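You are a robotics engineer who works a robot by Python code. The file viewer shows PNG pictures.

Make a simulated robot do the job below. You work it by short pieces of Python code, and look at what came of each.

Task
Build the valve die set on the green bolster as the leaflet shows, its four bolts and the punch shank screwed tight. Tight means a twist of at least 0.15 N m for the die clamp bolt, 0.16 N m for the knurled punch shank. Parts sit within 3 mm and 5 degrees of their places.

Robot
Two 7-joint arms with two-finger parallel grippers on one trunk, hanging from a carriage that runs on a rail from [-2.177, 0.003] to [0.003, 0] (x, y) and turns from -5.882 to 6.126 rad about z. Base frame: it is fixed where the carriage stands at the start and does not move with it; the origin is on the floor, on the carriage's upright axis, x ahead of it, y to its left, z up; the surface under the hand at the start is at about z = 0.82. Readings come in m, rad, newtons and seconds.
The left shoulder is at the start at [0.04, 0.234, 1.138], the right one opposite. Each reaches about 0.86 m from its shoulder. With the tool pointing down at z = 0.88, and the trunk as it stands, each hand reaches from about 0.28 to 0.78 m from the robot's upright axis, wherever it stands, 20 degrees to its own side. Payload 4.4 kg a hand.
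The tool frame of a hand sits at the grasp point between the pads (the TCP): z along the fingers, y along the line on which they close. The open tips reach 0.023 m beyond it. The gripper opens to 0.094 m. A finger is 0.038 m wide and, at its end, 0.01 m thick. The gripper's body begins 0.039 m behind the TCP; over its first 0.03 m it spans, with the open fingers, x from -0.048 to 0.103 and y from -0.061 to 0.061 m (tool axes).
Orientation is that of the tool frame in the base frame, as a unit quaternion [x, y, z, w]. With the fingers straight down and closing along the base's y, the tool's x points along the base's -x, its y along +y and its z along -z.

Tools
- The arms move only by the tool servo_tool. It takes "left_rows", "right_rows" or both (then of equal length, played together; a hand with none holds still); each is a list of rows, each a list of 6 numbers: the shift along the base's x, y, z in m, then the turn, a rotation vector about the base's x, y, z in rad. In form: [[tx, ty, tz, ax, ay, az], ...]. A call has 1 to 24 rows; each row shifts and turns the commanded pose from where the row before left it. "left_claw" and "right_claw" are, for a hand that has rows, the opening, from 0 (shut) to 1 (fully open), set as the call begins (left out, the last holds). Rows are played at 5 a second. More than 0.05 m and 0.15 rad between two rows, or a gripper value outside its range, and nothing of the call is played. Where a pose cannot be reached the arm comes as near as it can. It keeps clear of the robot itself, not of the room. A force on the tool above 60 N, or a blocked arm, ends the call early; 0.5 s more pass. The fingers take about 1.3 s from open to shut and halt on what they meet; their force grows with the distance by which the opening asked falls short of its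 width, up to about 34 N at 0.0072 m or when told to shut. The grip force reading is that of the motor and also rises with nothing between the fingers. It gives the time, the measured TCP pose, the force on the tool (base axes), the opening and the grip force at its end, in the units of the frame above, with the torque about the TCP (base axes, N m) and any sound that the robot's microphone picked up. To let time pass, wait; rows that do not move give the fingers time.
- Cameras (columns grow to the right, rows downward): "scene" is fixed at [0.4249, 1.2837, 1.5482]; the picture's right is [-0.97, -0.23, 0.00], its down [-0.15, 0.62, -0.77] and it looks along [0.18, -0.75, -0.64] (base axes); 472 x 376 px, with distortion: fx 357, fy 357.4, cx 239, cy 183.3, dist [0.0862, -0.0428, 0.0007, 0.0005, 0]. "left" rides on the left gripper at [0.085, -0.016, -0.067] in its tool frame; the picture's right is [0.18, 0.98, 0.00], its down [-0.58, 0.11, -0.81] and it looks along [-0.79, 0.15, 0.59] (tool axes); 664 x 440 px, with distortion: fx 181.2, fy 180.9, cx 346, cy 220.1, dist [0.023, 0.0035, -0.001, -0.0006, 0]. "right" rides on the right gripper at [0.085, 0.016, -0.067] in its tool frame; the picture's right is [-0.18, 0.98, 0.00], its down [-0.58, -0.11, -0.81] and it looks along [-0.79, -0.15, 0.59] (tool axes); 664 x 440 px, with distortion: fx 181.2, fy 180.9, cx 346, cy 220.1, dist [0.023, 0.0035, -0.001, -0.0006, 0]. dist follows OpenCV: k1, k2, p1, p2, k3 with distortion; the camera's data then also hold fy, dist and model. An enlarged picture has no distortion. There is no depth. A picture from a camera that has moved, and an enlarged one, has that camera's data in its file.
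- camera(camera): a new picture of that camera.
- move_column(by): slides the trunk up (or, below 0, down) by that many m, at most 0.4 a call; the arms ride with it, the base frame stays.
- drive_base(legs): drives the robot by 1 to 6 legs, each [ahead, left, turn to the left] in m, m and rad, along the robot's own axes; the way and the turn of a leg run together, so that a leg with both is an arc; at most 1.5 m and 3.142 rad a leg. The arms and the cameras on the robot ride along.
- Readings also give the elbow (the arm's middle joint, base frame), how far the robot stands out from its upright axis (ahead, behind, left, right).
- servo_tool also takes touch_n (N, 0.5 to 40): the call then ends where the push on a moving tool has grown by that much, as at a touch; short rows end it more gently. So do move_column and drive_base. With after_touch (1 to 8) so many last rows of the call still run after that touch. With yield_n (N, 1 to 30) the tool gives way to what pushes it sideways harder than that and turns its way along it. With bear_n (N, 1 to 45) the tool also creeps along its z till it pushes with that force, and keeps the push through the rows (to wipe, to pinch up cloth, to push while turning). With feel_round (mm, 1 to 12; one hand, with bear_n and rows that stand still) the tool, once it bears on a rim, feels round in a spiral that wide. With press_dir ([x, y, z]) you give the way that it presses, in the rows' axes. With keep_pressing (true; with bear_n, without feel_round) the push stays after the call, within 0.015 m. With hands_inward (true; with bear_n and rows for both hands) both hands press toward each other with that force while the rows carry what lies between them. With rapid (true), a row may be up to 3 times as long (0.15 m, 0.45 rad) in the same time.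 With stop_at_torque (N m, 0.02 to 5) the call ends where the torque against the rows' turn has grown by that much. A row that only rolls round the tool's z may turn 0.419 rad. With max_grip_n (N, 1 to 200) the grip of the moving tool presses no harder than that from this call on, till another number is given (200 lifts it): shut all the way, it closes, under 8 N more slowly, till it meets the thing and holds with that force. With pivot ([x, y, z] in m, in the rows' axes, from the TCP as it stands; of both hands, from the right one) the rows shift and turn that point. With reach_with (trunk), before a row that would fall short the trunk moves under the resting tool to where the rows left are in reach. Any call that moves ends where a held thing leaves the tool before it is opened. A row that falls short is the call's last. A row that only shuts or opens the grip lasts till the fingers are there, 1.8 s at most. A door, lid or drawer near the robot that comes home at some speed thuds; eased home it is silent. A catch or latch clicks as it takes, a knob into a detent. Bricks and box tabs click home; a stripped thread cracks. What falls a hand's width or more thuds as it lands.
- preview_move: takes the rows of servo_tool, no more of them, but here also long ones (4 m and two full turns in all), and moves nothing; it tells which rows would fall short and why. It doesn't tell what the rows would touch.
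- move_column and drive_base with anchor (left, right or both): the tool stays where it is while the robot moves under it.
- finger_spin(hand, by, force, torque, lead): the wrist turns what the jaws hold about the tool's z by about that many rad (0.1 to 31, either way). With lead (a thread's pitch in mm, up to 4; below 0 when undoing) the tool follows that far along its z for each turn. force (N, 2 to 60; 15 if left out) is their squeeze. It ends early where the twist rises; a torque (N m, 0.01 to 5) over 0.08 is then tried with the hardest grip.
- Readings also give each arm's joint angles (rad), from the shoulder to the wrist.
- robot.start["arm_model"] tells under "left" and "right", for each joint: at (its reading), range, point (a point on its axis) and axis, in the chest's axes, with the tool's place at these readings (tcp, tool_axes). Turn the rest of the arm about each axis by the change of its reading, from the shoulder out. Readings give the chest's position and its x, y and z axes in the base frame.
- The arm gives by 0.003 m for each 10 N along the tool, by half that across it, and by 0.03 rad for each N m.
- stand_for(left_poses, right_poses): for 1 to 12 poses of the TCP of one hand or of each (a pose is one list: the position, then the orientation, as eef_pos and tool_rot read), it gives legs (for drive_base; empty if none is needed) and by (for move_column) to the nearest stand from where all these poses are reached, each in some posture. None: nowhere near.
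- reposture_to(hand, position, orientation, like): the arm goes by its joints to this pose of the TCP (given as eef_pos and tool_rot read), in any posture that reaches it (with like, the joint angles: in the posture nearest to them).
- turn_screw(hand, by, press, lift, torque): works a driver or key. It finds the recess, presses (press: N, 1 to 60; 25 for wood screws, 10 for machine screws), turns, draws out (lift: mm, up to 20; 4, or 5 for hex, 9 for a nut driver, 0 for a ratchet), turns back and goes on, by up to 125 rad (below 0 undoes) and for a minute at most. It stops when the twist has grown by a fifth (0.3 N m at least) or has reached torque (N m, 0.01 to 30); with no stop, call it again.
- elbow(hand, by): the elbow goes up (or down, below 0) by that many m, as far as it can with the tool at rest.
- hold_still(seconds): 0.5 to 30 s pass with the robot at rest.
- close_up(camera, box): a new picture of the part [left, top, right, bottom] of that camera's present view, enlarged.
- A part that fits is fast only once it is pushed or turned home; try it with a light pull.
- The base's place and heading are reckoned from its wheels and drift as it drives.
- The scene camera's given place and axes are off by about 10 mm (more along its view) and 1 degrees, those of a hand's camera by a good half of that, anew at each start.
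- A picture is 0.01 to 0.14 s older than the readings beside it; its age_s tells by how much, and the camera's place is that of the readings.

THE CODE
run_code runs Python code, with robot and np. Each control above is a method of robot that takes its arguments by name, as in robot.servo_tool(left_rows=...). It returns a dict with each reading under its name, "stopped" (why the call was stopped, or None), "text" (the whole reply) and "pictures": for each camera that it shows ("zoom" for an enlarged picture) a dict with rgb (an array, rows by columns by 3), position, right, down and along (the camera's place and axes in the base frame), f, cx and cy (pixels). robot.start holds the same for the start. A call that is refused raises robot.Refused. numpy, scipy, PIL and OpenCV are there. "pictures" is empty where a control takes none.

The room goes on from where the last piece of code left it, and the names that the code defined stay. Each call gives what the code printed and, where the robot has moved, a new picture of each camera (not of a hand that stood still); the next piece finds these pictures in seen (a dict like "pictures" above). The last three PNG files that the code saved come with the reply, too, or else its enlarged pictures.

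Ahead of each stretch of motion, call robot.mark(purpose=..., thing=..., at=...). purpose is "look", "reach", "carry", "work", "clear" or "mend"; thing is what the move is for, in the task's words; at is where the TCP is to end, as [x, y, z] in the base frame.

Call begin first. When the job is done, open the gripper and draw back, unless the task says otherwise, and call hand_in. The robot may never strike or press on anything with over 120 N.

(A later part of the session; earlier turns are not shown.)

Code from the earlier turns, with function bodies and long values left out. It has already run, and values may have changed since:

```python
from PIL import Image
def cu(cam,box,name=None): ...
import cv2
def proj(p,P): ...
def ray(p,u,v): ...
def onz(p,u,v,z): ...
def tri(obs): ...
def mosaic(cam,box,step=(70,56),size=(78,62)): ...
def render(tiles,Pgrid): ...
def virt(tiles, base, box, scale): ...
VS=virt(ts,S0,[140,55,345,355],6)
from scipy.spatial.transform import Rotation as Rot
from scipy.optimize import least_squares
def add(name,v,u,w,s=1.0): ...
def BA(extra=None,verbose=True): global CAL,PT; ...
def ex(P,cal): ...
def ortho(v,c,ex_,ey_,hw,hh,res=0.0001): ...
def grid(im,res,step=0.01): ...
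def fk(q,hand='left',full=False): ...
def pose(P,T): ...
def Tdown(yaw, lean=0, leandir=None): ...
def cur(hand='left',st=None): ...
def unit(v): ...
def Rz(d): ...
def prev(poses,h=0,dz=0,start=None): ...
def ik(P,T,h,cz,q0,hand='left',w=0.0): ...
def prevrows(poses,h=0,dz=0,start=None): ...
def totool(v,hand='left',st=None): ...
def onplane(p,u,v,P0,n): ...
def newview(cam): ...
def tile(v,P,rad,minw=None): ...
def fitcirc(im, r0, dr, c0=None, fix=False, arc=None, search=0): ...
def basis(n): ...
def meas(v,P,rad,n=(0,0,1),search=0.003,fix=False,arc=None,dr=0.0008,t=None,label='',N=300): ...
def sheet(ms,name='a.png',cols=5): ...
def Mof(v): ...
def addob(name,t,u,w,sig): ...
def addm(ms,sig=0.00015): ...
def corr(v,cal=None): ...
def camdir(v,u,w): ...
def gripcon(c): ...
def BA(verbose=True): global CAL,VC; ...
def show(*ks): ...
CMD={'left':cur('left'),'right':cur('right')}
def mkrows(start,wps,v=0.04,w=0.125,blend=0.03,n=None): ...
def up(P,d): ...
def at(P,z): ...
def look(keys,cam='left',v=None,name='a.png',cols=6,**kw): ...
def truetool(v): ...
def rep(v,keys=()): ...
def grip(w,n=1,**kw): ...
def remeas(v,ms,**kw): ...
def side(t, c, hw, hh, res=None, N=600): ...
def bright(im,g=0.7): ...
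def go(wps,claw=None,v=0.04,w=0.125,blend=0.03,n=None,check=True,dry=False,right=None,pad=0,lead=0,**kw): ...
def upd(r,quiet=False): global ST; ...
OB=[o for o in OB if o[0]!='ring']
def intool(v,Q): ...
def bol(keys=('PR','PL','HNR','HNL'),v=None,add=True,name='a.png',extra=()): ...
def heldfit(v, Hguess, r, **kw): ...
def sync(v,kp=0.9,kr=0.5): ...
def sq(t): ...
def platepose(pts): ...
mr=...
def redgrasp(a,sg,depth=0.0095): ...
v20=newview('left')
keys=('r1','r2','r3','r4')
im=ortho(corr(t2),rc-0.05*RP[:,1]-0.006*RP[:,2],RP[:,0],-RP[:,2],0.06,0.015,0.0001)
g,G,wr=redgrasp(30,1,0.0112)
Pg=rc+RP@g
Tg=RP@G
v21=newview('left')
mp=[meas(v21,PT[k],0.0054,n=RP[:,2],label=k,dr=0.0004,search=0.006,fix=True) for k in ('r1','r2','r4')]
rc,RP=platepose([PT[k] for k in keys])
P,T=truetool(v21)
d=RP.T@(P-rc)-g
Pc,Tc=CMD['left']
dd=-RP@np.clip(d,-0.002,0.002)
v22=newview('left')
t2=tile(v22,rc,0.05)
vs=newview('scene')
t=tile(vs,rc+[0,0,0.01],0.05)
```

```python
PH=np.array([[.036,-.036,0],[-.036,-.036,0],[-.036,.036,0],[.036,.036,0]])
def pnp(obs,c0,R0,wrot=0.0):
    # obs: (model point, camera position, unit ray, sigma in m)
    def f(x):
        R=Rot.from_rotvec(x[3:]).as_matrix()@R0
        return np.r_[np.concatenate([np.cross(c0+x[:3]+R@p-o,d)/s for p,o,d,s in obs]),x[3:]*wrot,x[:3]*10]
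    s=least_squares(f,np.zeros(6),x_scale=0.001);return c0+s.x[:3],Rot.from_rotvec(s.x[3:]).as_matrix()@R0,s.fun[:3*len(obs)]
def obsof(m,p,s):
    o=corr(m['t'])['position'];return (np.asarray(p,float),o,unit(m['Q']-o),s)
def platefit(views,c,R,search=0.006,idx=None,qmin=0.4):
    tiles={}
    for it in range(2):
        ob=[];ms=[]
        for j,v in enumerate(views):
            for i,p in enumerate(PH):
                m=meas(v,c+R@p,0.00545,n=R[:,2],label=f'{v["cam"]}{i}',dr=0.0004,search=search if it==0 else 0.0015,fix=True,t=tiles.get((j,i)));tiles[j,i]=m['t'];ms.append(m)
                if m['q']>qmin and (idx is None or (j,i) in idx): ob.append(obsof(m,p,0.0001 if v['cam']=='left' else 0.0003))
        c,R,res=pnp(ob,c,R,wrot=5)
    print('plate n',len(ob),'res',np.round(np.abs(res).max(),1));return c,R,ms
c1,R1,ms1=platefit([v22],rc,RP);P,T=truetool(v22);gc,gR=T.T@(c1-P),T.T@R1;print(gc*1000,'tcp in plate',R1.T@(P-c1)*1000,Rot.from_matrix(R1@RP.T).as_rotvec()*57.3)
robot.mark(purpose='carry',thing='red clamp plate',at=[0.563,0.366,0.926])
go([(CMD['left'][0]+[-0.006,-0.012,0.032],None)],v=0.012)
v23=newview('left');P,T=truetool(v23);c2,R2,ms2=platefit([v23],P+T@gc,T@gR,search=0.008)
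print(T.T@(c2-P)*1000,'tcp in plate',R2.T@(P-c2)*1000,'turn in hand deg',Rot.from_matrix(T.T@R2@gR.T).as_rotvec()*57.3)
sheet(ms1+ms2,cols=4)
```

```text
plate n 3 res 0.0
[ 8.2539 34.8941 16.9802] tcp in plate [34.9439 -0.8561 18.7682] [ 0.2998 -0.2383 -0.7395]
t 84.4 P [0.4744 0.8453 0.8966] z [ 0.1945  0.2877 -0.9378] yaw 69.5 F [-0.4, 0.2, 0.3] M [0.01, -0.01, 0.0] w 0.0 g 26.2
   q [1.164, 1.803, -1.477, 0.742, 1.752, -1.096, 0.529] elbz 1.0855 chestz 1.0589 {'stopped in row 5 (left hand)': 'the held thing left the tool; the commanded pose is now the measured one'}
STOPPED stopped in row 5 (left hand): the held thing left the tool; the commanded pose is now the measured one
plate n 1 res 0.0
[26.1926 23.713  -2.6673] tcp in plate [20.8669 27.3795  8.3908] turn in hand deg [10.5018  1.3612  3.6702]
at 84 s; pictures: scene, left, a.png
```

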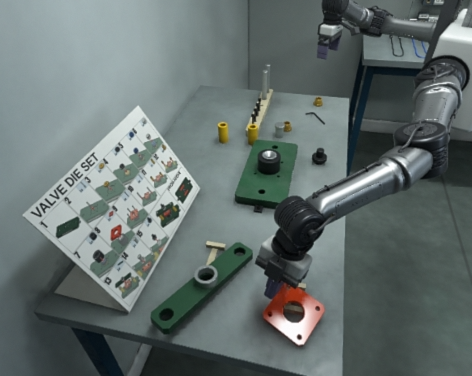

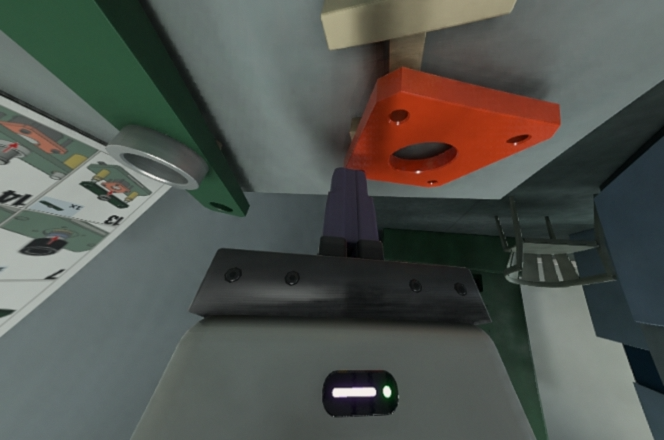

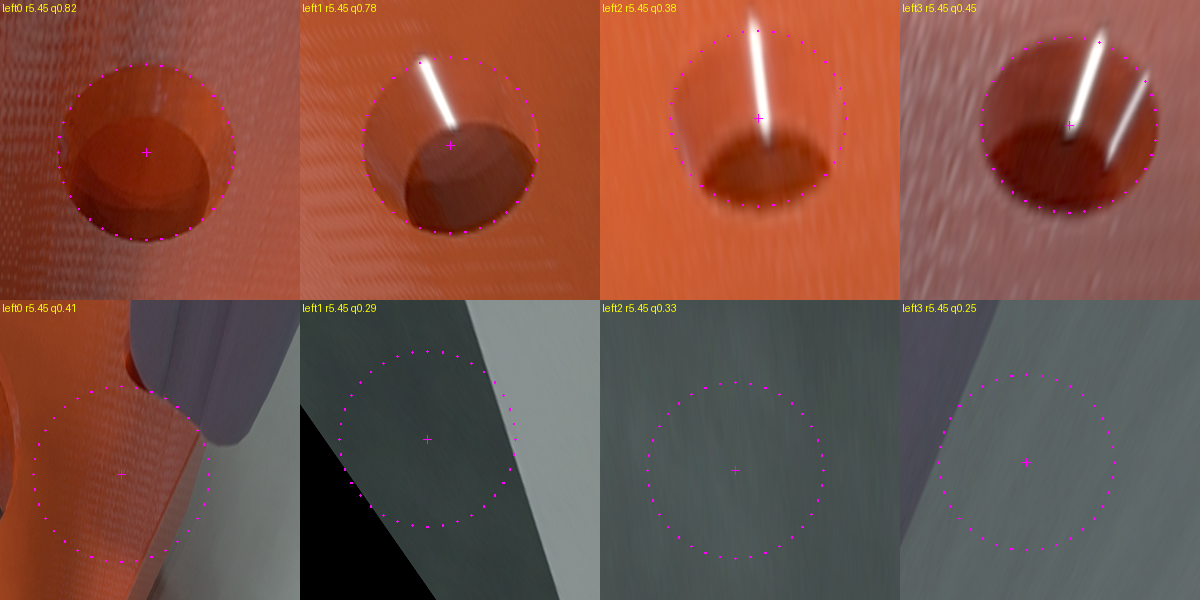

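```python
OB=[o for o in OB if o[0] not in keys]+[(o[0]+'old',)+o[1:] for o in OB if o[0] in keys]
for k in keys: PT[k+'old']=PT[k].copy()
vs=newview('scene');t=tile(vs,[0.43,0.85,0.84],0.075)
imn=ortho(corr(t),[0.43,0.85,0.832],[1,0,0],[0,-1,0],.09,.09,.00025);imo=ortho(corr(VS),[0.43,0.85,0.832],[1,0,0],[0,-1,0],.09,.09,.00025)
Image.fromarray(np.hstack([grid(imo,.00025),grid(imn,.00025)])).save('a.png')
t2=tile(v23,[0.43,0.85,0.84],0.06);Image.fromarray(t2['rgb']).save('b.png')
```

```text
at 84 s; pictures: a.png, b.png
```

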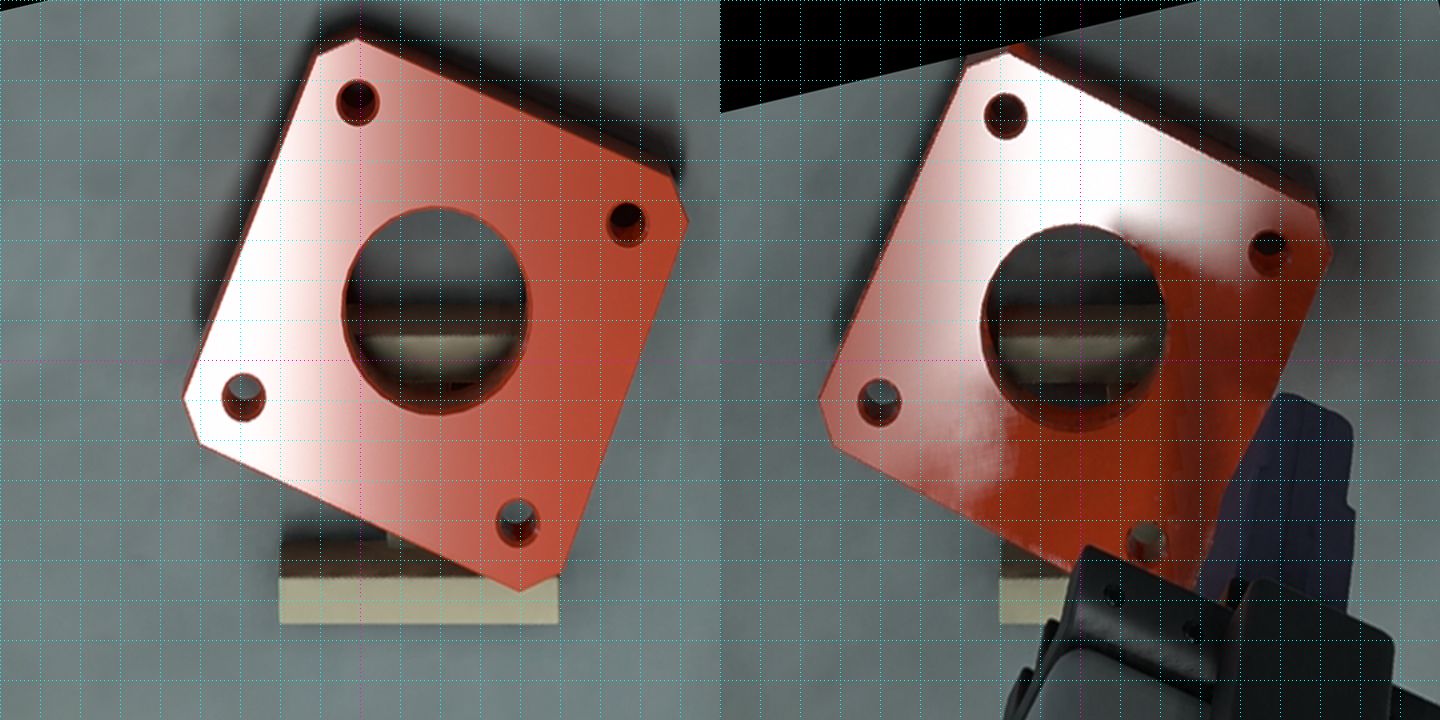

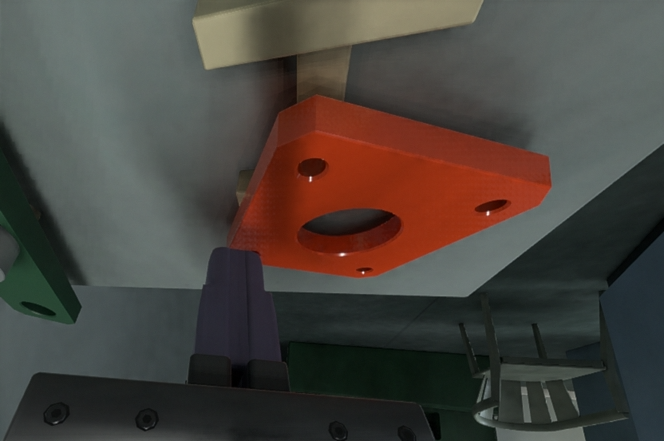

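```python
c0=np.array([0.4285,0.8645,0.8435]);R0_=Rot.from_rotvec([-0.195,0,0]).as_matrix()@Rz(-26.5)
c2,R2,ms2=platefit([vs,v23],c0,R0_,search=0.006,qmin=0.55);sheet(ms2,cols=4);print(c2,R2.T)
cor=np.array([[a,b,-0.012] for a,b in[(.05,.042),(.042,.05),(-.042,.05),(-.05,.042)]]);print('low corners',(c2+cor@R2.T)[:,2],(rc+cor@RP.T)[:,2])
for c,R in((c2,R2),(rc,RP)):
    n=R[:,2];b=c-0.012*n;print('rail top',b[2]-(n[0]*(0.44-b[0])+n[1]*(0.856-b[1]))/n[2])
```

```text
plate n 1 res 0.0
[0.4288 0.8655 0.8429] [[ 0.895  -0.4376  0.0864]
 [ 0.446   0.8781 -0.1735]
 [ 0.0001  0.1938  0.981 ]]
low corners [0.8282 0.8261 0.8189 0.8196] [0.8275 0.8255 0.8193 0.8201]
rail top 0.8325810875834605
rail top 0.833363855457703
at 84 s; pictures: a.png
```

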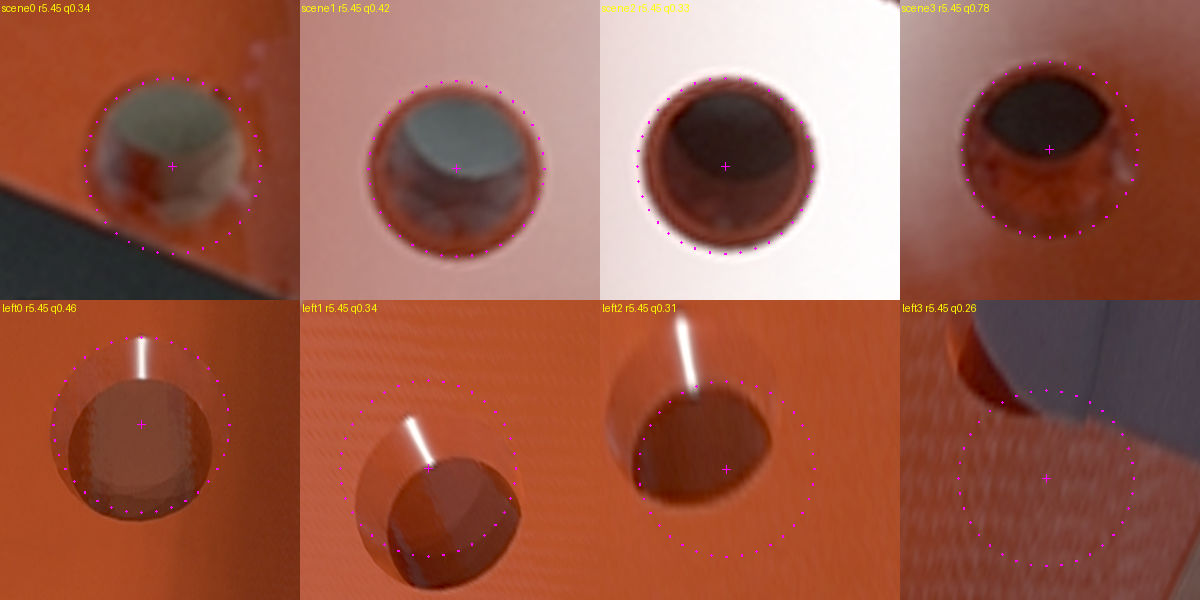

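```python
Th=Tdown(82,21,82);az=np.array([np.cos(np.radians(82)),np.sin(np.radians(82)),0])
corner=at(c2-0.007*az,0.8342);Ph=corner-0.019*Th[:,0]-0.023*Th[:,2];print(Ph)
robot.mark(purpose='mend',thing='red clamp plate',at=(Ph+[0.008,-0.05,0]).tolist())
sync(v23,kp=0.5,kr=0)
go([(Ph-0.03*Th[:,2]+[0,0.004,0],Th),(Ph-0.012*Th[:,2],Th)],v=0.02,blend=0.01)
v24=newview('left');rep(v24);sync(v24,kp=0.7,kr=0.3)
go([(Ph,Th)],v=0.005,touch_n=4)
v25=newview('left');t2=tile(v25,c2,0.05);vs=newview('scene');t=tile(vs,c2+[0,0,0.01],0.05)
Image.fromarray(np.hstack([cv2.resize(t['rgb'],(565,450)),cv2.resize(t2['rgb'],(679,450))])).save('a.png')
```

```text
[0.4291 0.868  0.8625]
t 85.8 P [0.4276 0.8623 0.8732] z [ 0.0498  0.3535 -0.9341] yaw 82.0 F [-0.1, 0.7, 0.3] M [0.02, 0.05, 0.05] w 0.0 g 26.7
   q [1.117, 1.833, -1.602, 0.768, 1.738, -1.066, 0.785] elbz 1.085 chestz 1.0589 {}
   err mm [-0.9 -1.5 -0.5] mrad [-1.5  0.1 -0. ]
true-cmd mm [-0.8 -0.  -0.6] mrad [-5.1 -0.4 -1. ]
t 86.9 P [0.43   0.8657 0.8623] z [ 0.0498  0.3535 -0.9341] yaw 82.0 F [0.7, -0.5, -0.2] M [0.0, 0.01, 0.0] w 0.0 g 26.7
   q [1.133, 1.806, -1.649, 0.724, 1.772, -1.047, 0.761] elbz 1.08 chestz 1.0589 {}
   err mm [ 0.9 -2.3 -0.2] mrad [-1.5  0.1 -0. ]
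at 87 s; pictures: scene, left, a.png
```

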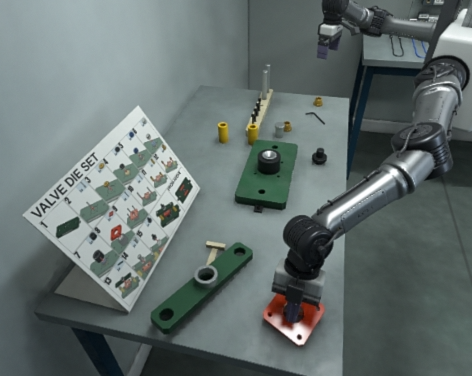

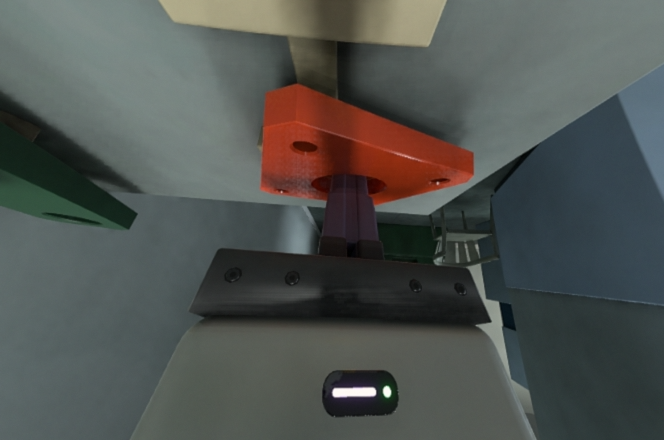

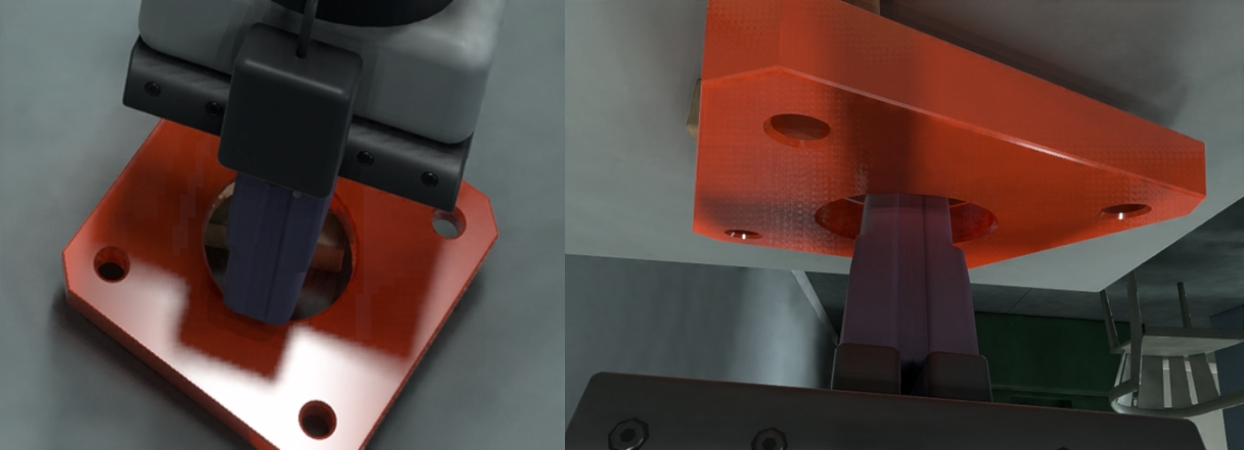

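```python
go([(Ph+[0.008,-0.050,0],Th)],v=0.005,touch_n=14)
v26=newview('left');t2=tile(v26,[0.438,0.82,0.844],0.05);vs=newview('scene');t=tile(vs,[0.438,0.82,0.85],0.065)
Image.fromarray(np.hstack([cv2.resize(t['rgb'],(565,450)),cv2.resize(t2['rgb'],(679,450))])).save('a.png')
```

```text
t 89.4 P [0.4304 0.8369 0.8654] z [ 0.038   0.3718 -0.9275] yaw 82.0 F [-2.0, 1.6, 2.8] M [0.02, 0.01, 0.02] w 0.0 g 26.2
   q [1.065, 1.899, -1.585, 0.983, 1.66, -1.03, 0.967] elbz 1.1017 chestz 1.0591 {'stopped in row 10 (left hand)': "the force on the tool changed by as much as was asked; the commanded pose now lies on the row's line, as far along as the tool got"}
STOPPED stopped in row 10 (left hand): the force on the tool changed by as much as was asked; the commanded pose now lies on the row's line, as far along as the tool got
at 90 s; pictures: scene, left, a.png
```

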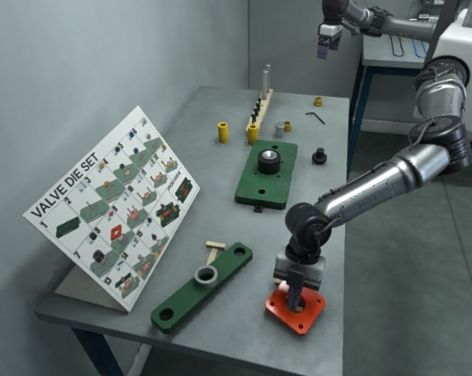

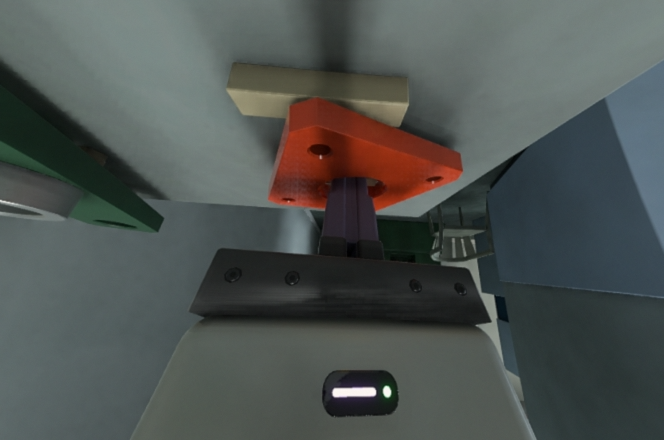

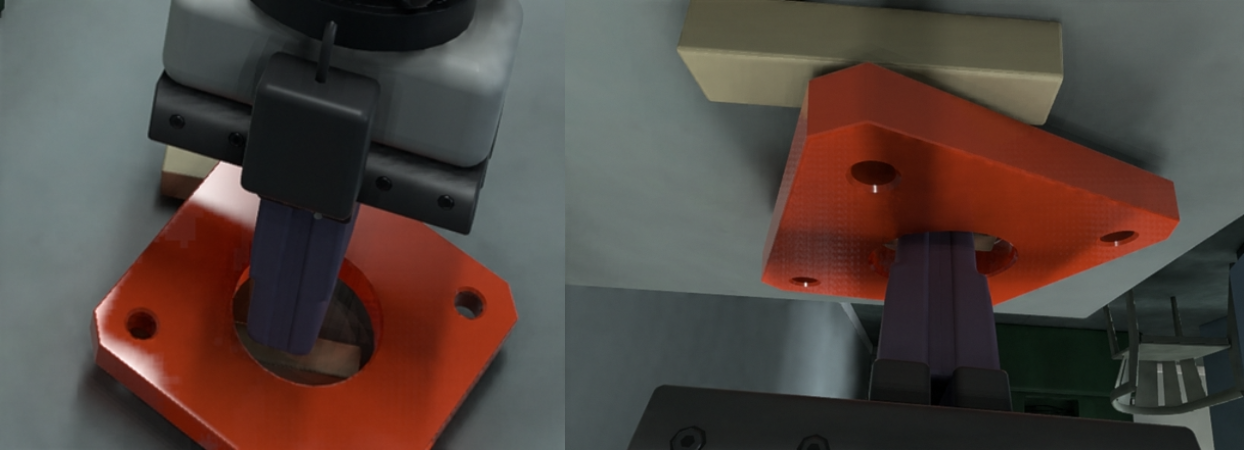

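```python
def platefit(views,c,R,search=0.006,idx=None,qmin=0.45,wrot=5):
    tiles={}
    for it in range(3):
        ob=[];ms=[]
        for j,v in enumerate(views):
            for i,p in enumerate(PH):
                if idx is not None and (j,i) not in idx: continue
                m=meas(v,c+R@p,0.00545,n=R[:,2],label=f'{v["cam"]}{i}',dr=0.0007 if v['cam']=='scene' else 0.0005,search=search if it==0 else 0.001,fix=(it==0),t=tiles.get((j,i)));tiles[j,i]=m['t'];ms.append(m)
                if m['q']>(qmin if it else 0.25) and abs(m['r']-0.00545)<0.0003: ob.append(obsof(m,p,0.0001 if v['cam']=='left' else 0.0002))
        c,R,res=pnp(ob,c,R,wrot=wrot)
    print('plate n',len(ob),'res',np.round(np.abs(res).max(),1));return c,R,ms
imn=ortho(corr(t),[0.435,0.84,0.8445],[1,0,0],[0,-1,0],.07,.07,.00025);Image.fromarray(grid(imn,.00025)).save('b.png')
imh=ortho(corr(t2),[0.435,0.84,0.8445],[1,0,0],[0,-1,0],.07,.07,.00025);Image.fromarray(np.hstack([grid(imn,.00025),grid(imh,.00025)])).save('b.png')
```

```text
at 90 s; pictures: b.png
```

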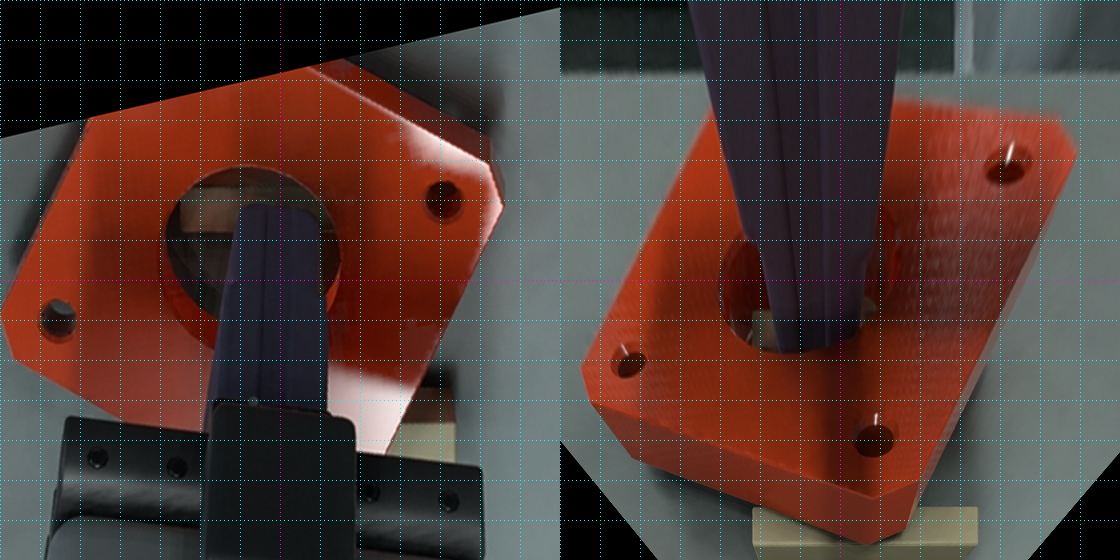

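```python
c0=np.array([0.428,0.8448,0.8445]);R0_=Rot.from_rotvec([0,-0.075,0]).as_matrix()@Rz(-28)
c3,R3,ms2=platefit([vs,v26],c0,R0_,search=0.006,idx=[(0,1),(0,2),(0,3),(1,0),(1,1),(1,3)]);sheet(ms2,cols=6);print(c3,R3.T)
P,T=truetool(v26);print('corner',R3.T@(P+0.019*T[:,0]+0.023*T[:,2]-c3),P+0.019*T[:,0]+0.023*T[:,2])
cor=np.array([[a,b,-0.012] for a,b in[(.05,.042),(.042,.05),(-.042,.05),(-.05,.042),(-.05,-.042),(-.042,-.05),(.042,-.05),(.05,-.042)]]);print(c3+cor@R3.T)
```

```text
plate n 5 res 3.7
[0.4263 0.844  0.844 ] [[ 0.8942 -0.4346  0.1071]
 [ 0.4383  0.8988 -0.0119]
 [-0.0911  0.0576  0.9942]]
corner [ 0.0088 -0.0145 -0.0085] [0.4287 0.8267 0.8366]
[[0.4906 0.8593 0.8369]
 [0.4869 0.87   0.836 ]
 [0.4118 0.9065 0.827 ]
 [0.4011 0.9028 0.8262]
 [0.3643 0.8273 0.8272]
 [0.368  0.8166 0.8282]
 [0.4431 0.7801 0.8372]
 [0.4537 0.7838 0.8379]]
at 90 s; pictures: a.png
```

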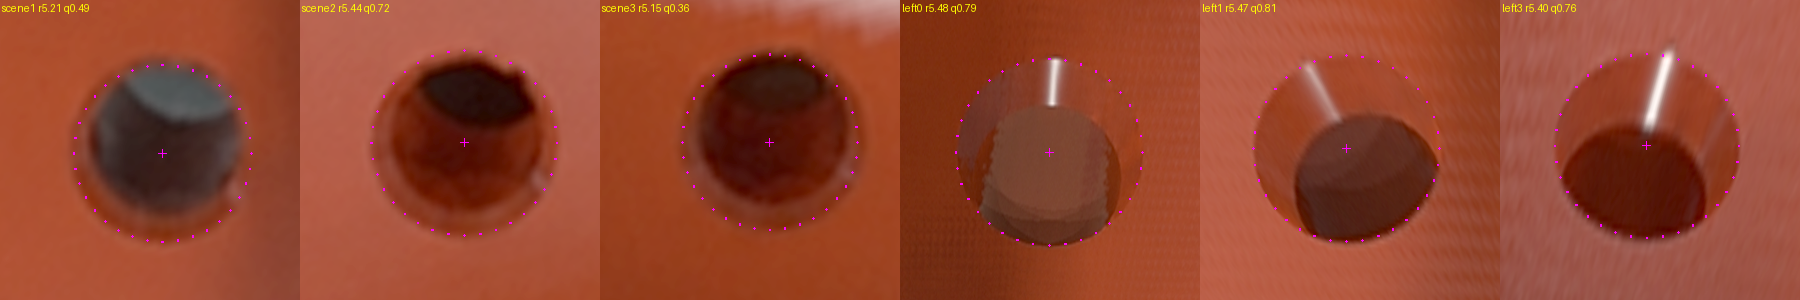

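```python
CMD['left']=(truetool(v26)[0]-[0,0,0.001],Th)
p0=CMD['left'][0];e2h=unit([0.4383,0.8988,0]);hov=at(c3-0.031*e2h,0.888)
robot.mark(purpose='reach',thing='red clamp plate',at=at(hov,0.857).tolist())
go([(p0+[0,0.002,0.004],Th),(p0+[-0.002,-0.003,0.03],Th)],v=0.012,blend=0.003)
go([(at(hov,0.9)+[0.006,0.008,0],Tdown(20,8,70)),(hov,Tdown(-26))],claw=0.052)
v27=newview('left');vs=newview('scene')
t=tile(vs,c3,0.065);t2=tile(v27,c3,0.06)
imn=ortho(corr(t),at(c3,0.8445),[1,0,0],[0,-1,0],.07,.07,.00025);imh=ortho(corr(t2),at(c3,0.8445),[1,0,0],[0,-1,0],.07,.07,.00025);Image.fromarray(np.hstack([grid(imn,.00025),grid(imh,.00025)])).save('b.png')
```

```text
t 91.1 P [0.4306 0.8313 0.8945] z [ 0.0403  0.3688 -0.9286] yaw 82.1 F [-0.2, -0.6, 0.4] M [-0.03, 0.01, 0.01] w 0.0 g 26.5
   q [1.042, 1.936, -1.491, 1.016, 1.628, -1.096, 0.969] elbz 1.1136 chestz 1.0583 {}
   err mm [ 2.4 -1.3  0.5] mrad [14.7  7.9  6. ]
t 95.6 P [0.4137 0.8144 0.8886] z [ 0.0121 -0.0007 -0.9999] yaw -25.7 F [-0.3, 0.1, -0.2] M [-0.02, 0.02, 0.03] w 0.0524 g 0.0
   q [1.239, 1.847, -1.543, 0.731, 1.859, -1.435, -1.204] elbz 1.0826 chestz 1.0583 {}
   err mm [ 0.9 -1.8  0.6] mrad [ -0.8 -12.1   6. ]
at 96 s; pictures: scene, left, b.png
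```

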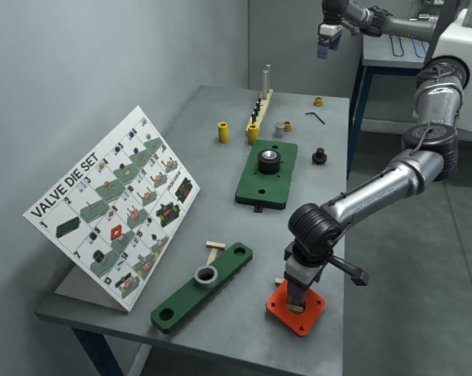

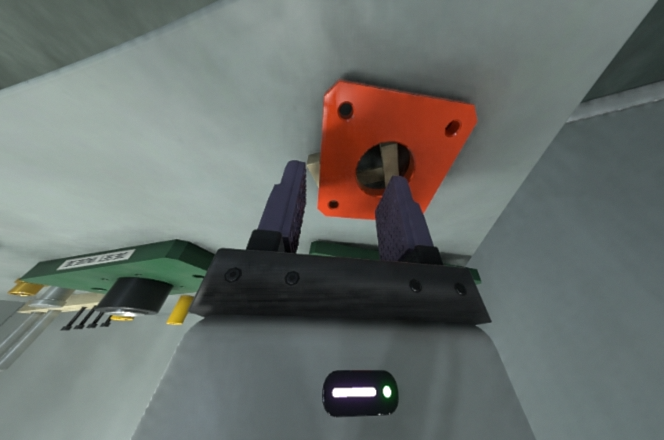

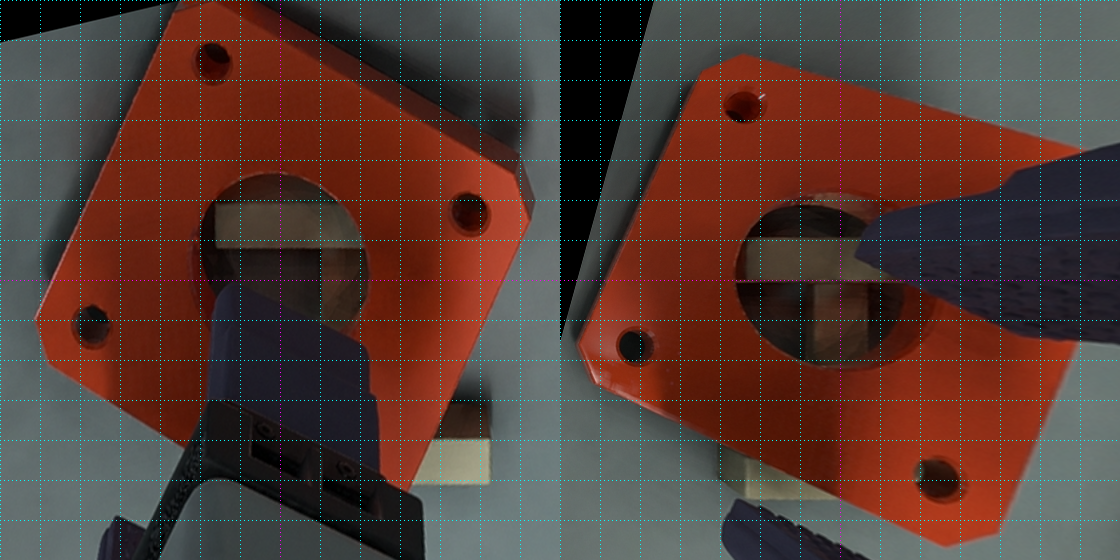

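```python
c4,R4,ms2=platefit([vs,v27],c3,R3,search=0.005,idx=[(0,1),(0,2),(0,3),(1,0),(1,1),(1,2)],qmin=0.35);sheet(ms2,cols=6);print(c4,R4.T)
c5,R5,_=platefit([v27],c4,R4,search=0.001,idx=[(0,0),(0,1),(0,2)],qmin=0.35,wrot=100);print('hand only',c5,R5.T)
rep(v27)
```

```text
plate n 5 res 3.6
[0.4259 0.8449 0.8435] [[ 0.8915 -0.4063  0.2003]
 [ 0.4234  0.9046 -0.0496]
 [-0.1611  0.1291  0.9785]]
plate n 3 res 0.2
hand only [0.4258 0.8448 0.8437] [[ 0.8902 -0.405   0.2085]
 [ 0.4205  0.9066 -0.0344]
 [-0.1751  0.1183  0.9774]]
true-cmd mm [ 1.8 -0.2  1.4] mrad [ -0.9 -13.1   4.7]
at 96 s; pictures: a.png
```

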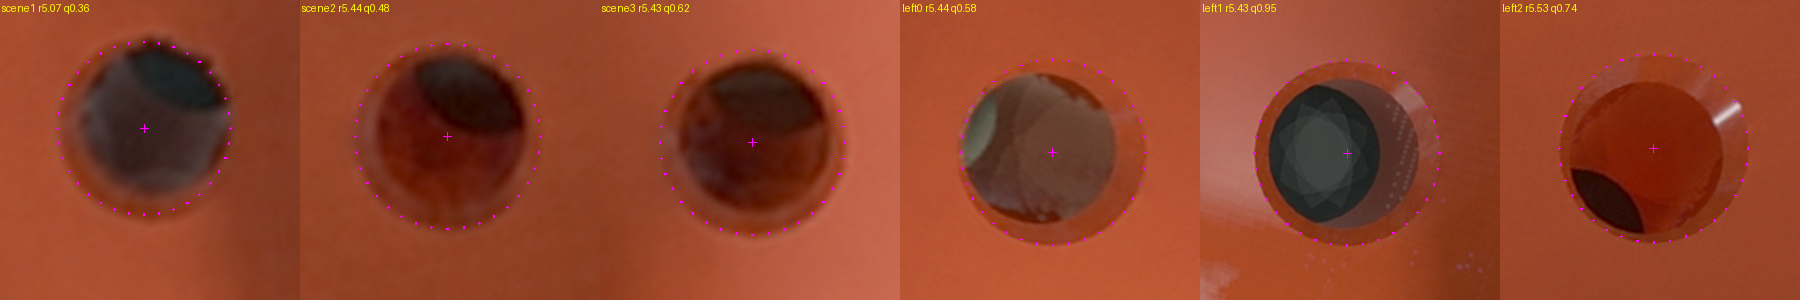

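```python
cp=(c4+c5)/2;Rp=Rot.from_matrix(np.array([R4,R5])).mean().as_matrix()
G=np.diag([-1.,1,-1]);Tg=Rp@G
def wallP(c,R,depth): return c+R@np.array([0,-0.031,0.023-depth])
sync(v27,kp=0.8,kr=0.9)
go([(wallP(cp,Rp,-0.006),Tg)],v=0.012)
v28=newview('left')
c5,R5,ms2=platefit([v28],cp,Rp,search=0.003,idx=[(0,0),(0,1),(0,2)],qmin=0.35,wrot=150);P,T=truetool(v28)
mc=meas(v28,c5,0.0236,n=R5[:,2],label='hole',dr=0.0005,search=0.001);print('hole',(mc['Q']-c5)*1000,mc['r'],mc['q'])
print('tcp in plate',R5.T@(P-c5)*1000,'rot deg',Rot.from_matrix(R5.T@T@G.T).as_rotvec()*57.3);sheet(ms2+[mc])
```

```text
t 96.8 P [0.4083 0.8197 0.8717] z [ 0.1703 -0.115  -0.9787] yaw -24.7 F [0.2, 0.4, -0.4] M [0.02, -0.01, 0.01] w 0.0524 g 0.0
   q [1.4, 1.845, -1.703, 0.627, 2.049, -1.415, -1.325] elbz 1.0653 chestz 1.0583 {}
   err mm [ 0.4 -0.7 -1.5] mrad [ 9.1 -2.4 -1.2]
plate n 3 res 0.2
hole [-0.0933 -0.0143 -0.0154] 0.023497591082658736 0.7416666666666667
tcp in plate [  0.8582 -30.4716  29.5661] rot deg [-0.229   0.533  -0.1244]
at 97 s; pictures: scene, left, a.png
```

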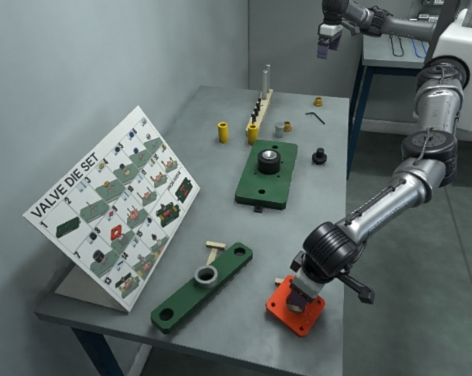

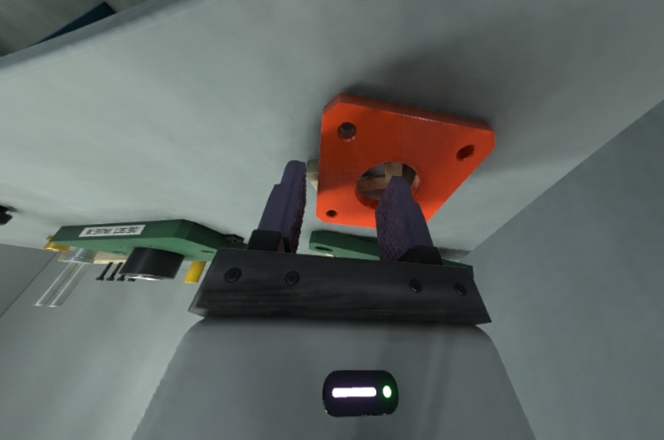

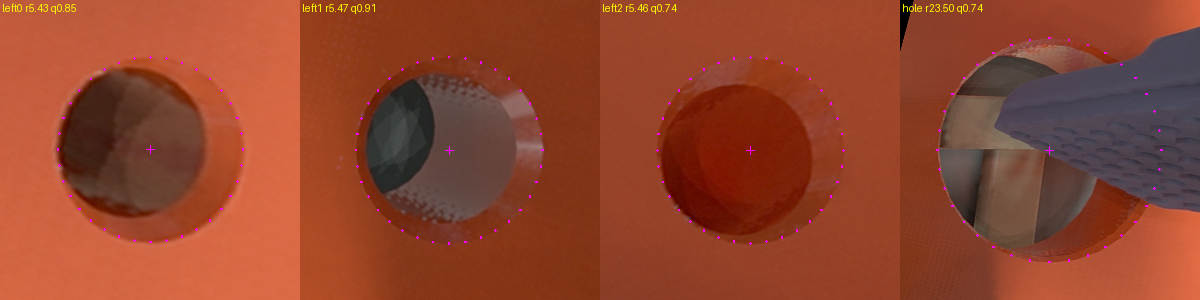

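```python
Pc,Tc=CMD['left'];d=wallP(c5,R5,0.0108)-P
go([(Pc+d*0.3+R5@[-0.0005,0,0],Tc),(Pc+d,Tc)],v=0.005,blend=0.002,touch_n=9)
v29=newview('left');P,T=truetool(v29)
c6,R6,ms2=platefit([v29],c5,R5,search=0.003,idx=[(0,0),(0,1),(0,2)],qmin=0.35,wrot=150)
print('tcp in plate',R6.T@(P-c6)*1000,'rot deg',Rot.from_matrix(R6.T@T@G.T).as_rotvec()*57.3)
t2=tile(v29,c5,0.05);Image.fromarray(t2['rgb']).save('a.png')
```

```text
t 98.4 P [0.4083 0.8184 0.861 ] z [ 0.1688 -0.1123 -0.9792] yaw -24.5 F [-1.5, 0.4, 0.7] M [0.03, 0.02, 0.04] w 0.0524 g 0.0
   q [1.428, 1.841, -1.763, 0.628, 2.07, -1.389, -1.33] elbz 1.0637 chestz 1.0582 {'stopped in row 6 (left hand)': "the force on the tool changed by as much as was asked; the commanded pose now lies on the row's line, as far along as the tool got"}
STOPPED stopped in row 6 (left hand): the force on the tool changed by as much as was asked; the commanded pose now lies on the row's line, as far along as the tool got
plate n 3 res 0.0
tcp in plate [ -1.678  -30.3509  18.3022] rot deg [-0.1924  0.7165 -0.0726]
at 98 s; pictures: scene, left, a.png
```

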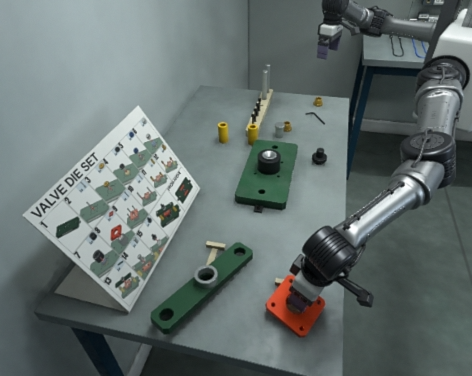

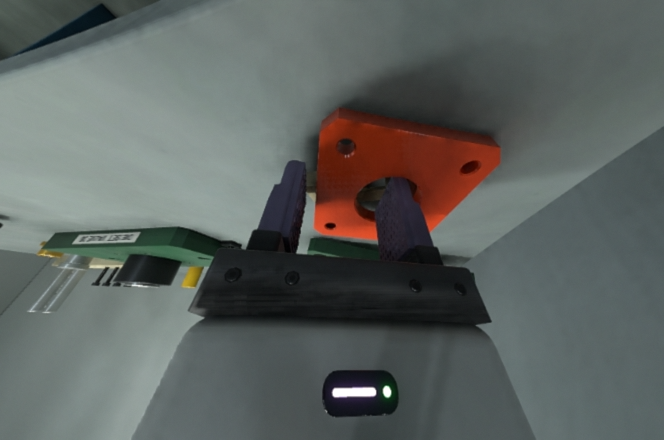

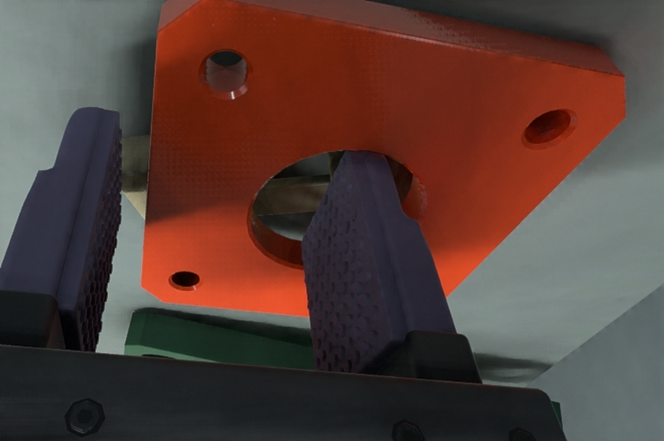

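```python
a=(R6@[0.0015,-0.0005,0.0]).tolist()+[0.,0,0];b=(R6@[0,0,-0.0015]).tolist()+[0.,0,0];z6=[0.]*6
r=upd(robot.servo_tool(left_rows=[a,z6,z6,b,b,b,b],left_claw=0.0405/0.094,touch_n=8));print(r['stopped'])
v30=newview('left');P,T=truetool(v30)
c6,R6,ms2=platefit([v30],c6,R6,search=0.003,idx=[(0,0),(0,1),(0,2)],qmin=0.35,wrot=150)
print('tcp in plate',R6.T@(P-c6)*1000,'rot deg',Rot.from_matrix(R6.T@T@G.T).as_rotvec()*57.3)
t2=tile(v30,c5,0.05);Image.fromarray(t2['rgb']).save('a.png')
```

```text
t 100.2 P [0.4099 0.8172 0.8618] z [ 0.1715 -0.1188 -0.978 ] yaw -24.4 F [-0.8, -2.1, 3.5] M [0.11, 0.02, 0.04] w 0.0405 g 0.0
   q [1.431, 1.838, -1.763, 0.627, 2.073, -1.395, -1.328] elbz 1.0609 chestz 1.0583 {'stopped in row 6 (left hand)': "the force on the tool changed by as much as was asked; the commanded pose now lies on the row's line, as far along as the tool got"}
stopped in row 6 (left hand): the force on the tool changed by as much as was asked; the commanded pose now lies on the row's line, as far along as the tool got
plate n 3 res 0.0
tcp in plate [  0.6106 -31.1317  17.826 ] rot deg [-0.5122  0.4531  0.0374]
at 100 s; pictures: scene, left, a.png
```

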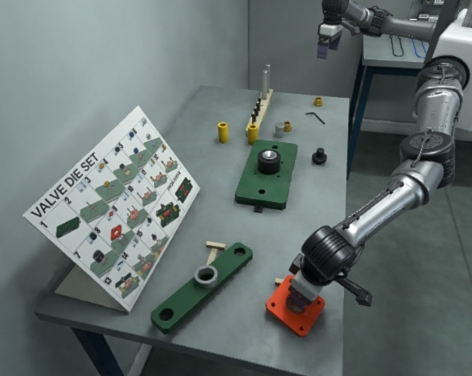

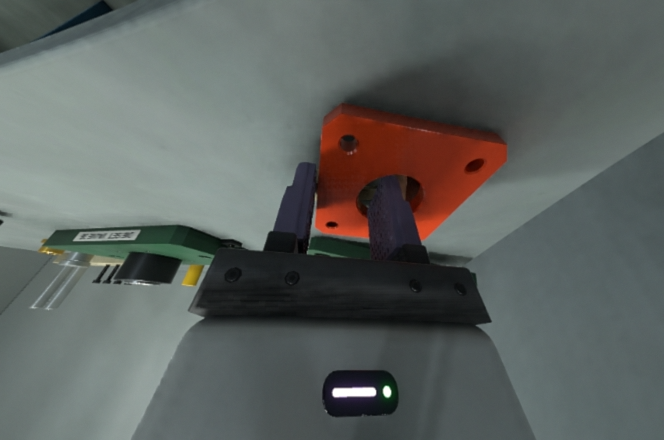

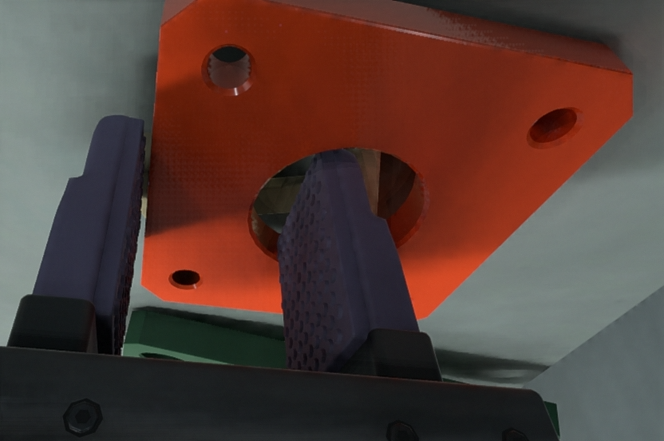

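```python
b=(R6@[0,0,-0.001]).tolist()+[0.,0,0]
r=upd(robot.servo_tool(left_rows=[b,b,z6],left_claw=0.0))
v31=newview('left');P,T=truetool(v31)
c6,R6,ms2=platefit([v31],c6,R6,search=0.003,idx=[(0,0),(0,1),(0,2)],qmin=0.35,wrot=150)
print('tcp in plate',R6.T@(P-c6)*1000,'rot deg',Rot.from_matrix(R6.T@T@G.T).as_rotvec()*57.3,c6,R6[:,2])
t2=tile(v31,c5,0.05);Image.fromarray(t2['rgb']).save('a.png')
```

```text
t 101.1 P [0.4098 0.8183 0.8612] z [ 0.1725 -0.1148 -0.9783] yaw -24.3 F [-1.1, -0.3, 5.2] M [0.19, 0.05, 0.07] w 0.0367 g 33.6
   q [1.429, 1.84, -1.763, 0.632, 2.07, -1.388, -1.323] elbz 1.0613 chestz 1.0583 {}
plate n 3 res 0.0
tcp in plate [ -0.2376 -31.4243  17.9606] rot deg [-0.3502  0.4299 -0.1298] [0.4275 0.8447 0.843 ] [-0.1793  0.1108  0.9775]
at 101 s; pictures: scene, left, a.png
```

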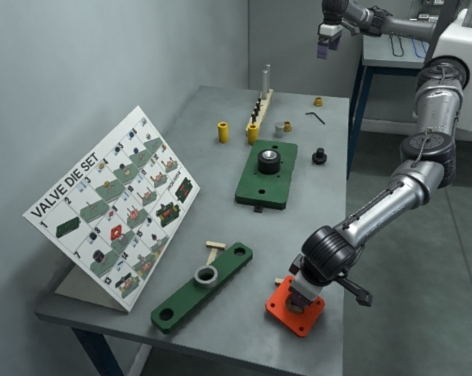

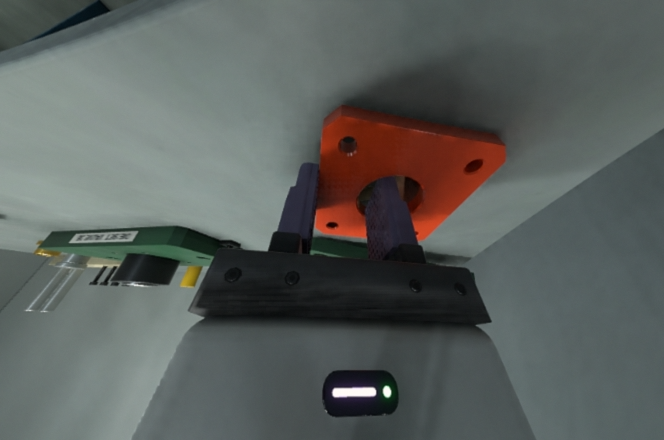

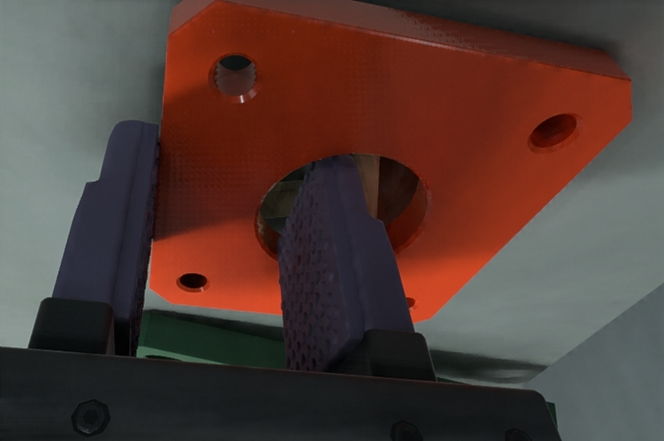

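```python
gc,gR=T.T@(c6-P),T.T@R6
def toolfor(c,R):
    Tt=R@gR.T;return np.asarray(c)-Tt@gc,Tt
CMD['left']=(P-[0,0,0.0016],T)
robot.mark(purpose='mend',thing='red clamp plate',at=toolfor([0.442,0.824,0.85],Rz(-24))[0].tolist())
go([toolfor([0.429,0.843,0.851],Rz(-24)),toolfor([0.442,0.824,0.851],Rz(-24))],v=0.006,w=0.04,blend=0.004,pad=2)
v32=newview('left');P,T=truetool(v32)
t2=tile(v32,P+T@gc,0.05);Image.fromarray(t2['rgb']).save('a.png')
c7,R7,ms2=platefit([v32],P+T@gc,T@gR,search=0.004,idx=[(0,0),(0,1),(0,2)],qmin=0.35,wrot=50)
print('tcp in plate',R7.T@(P-c7)*1000,'rot deg',Rot.from_matrix(R7.T@T@G.T).as_rotvec()*57.3,c7,R7[:,2])
```

```text
t 104.6 P [0.4291 0.7936 0.868 ] z [-0.0108 -0.012  -0.9999] yaw -24.4 F [-1.2, -0.2, -8.2] M [-0.25, 0.11, 0.01] w 0.0368 g 34.2
   q [1.262, 1.834, -1.595, 0.805, 1.857, -1.41, -1.103] elbz 1.0812 chestz 1.0577 {'left_mean force': [-0.12, 0.18, -7.0]}
   err mm [ 0.1 -1.8 -1. ] mrad [-9.5  1.4 -4.2]
plate n 3 res 0.0
tcp in plate [ -0.2524 -31.4561  17.9476] rot deg [-0.3243  0.4321 -0.0694] [0.4428 0.822  0.8508] [-0.0006  0.0089  1.    ]
at 105 s; pictures: scene, left, a.png
```

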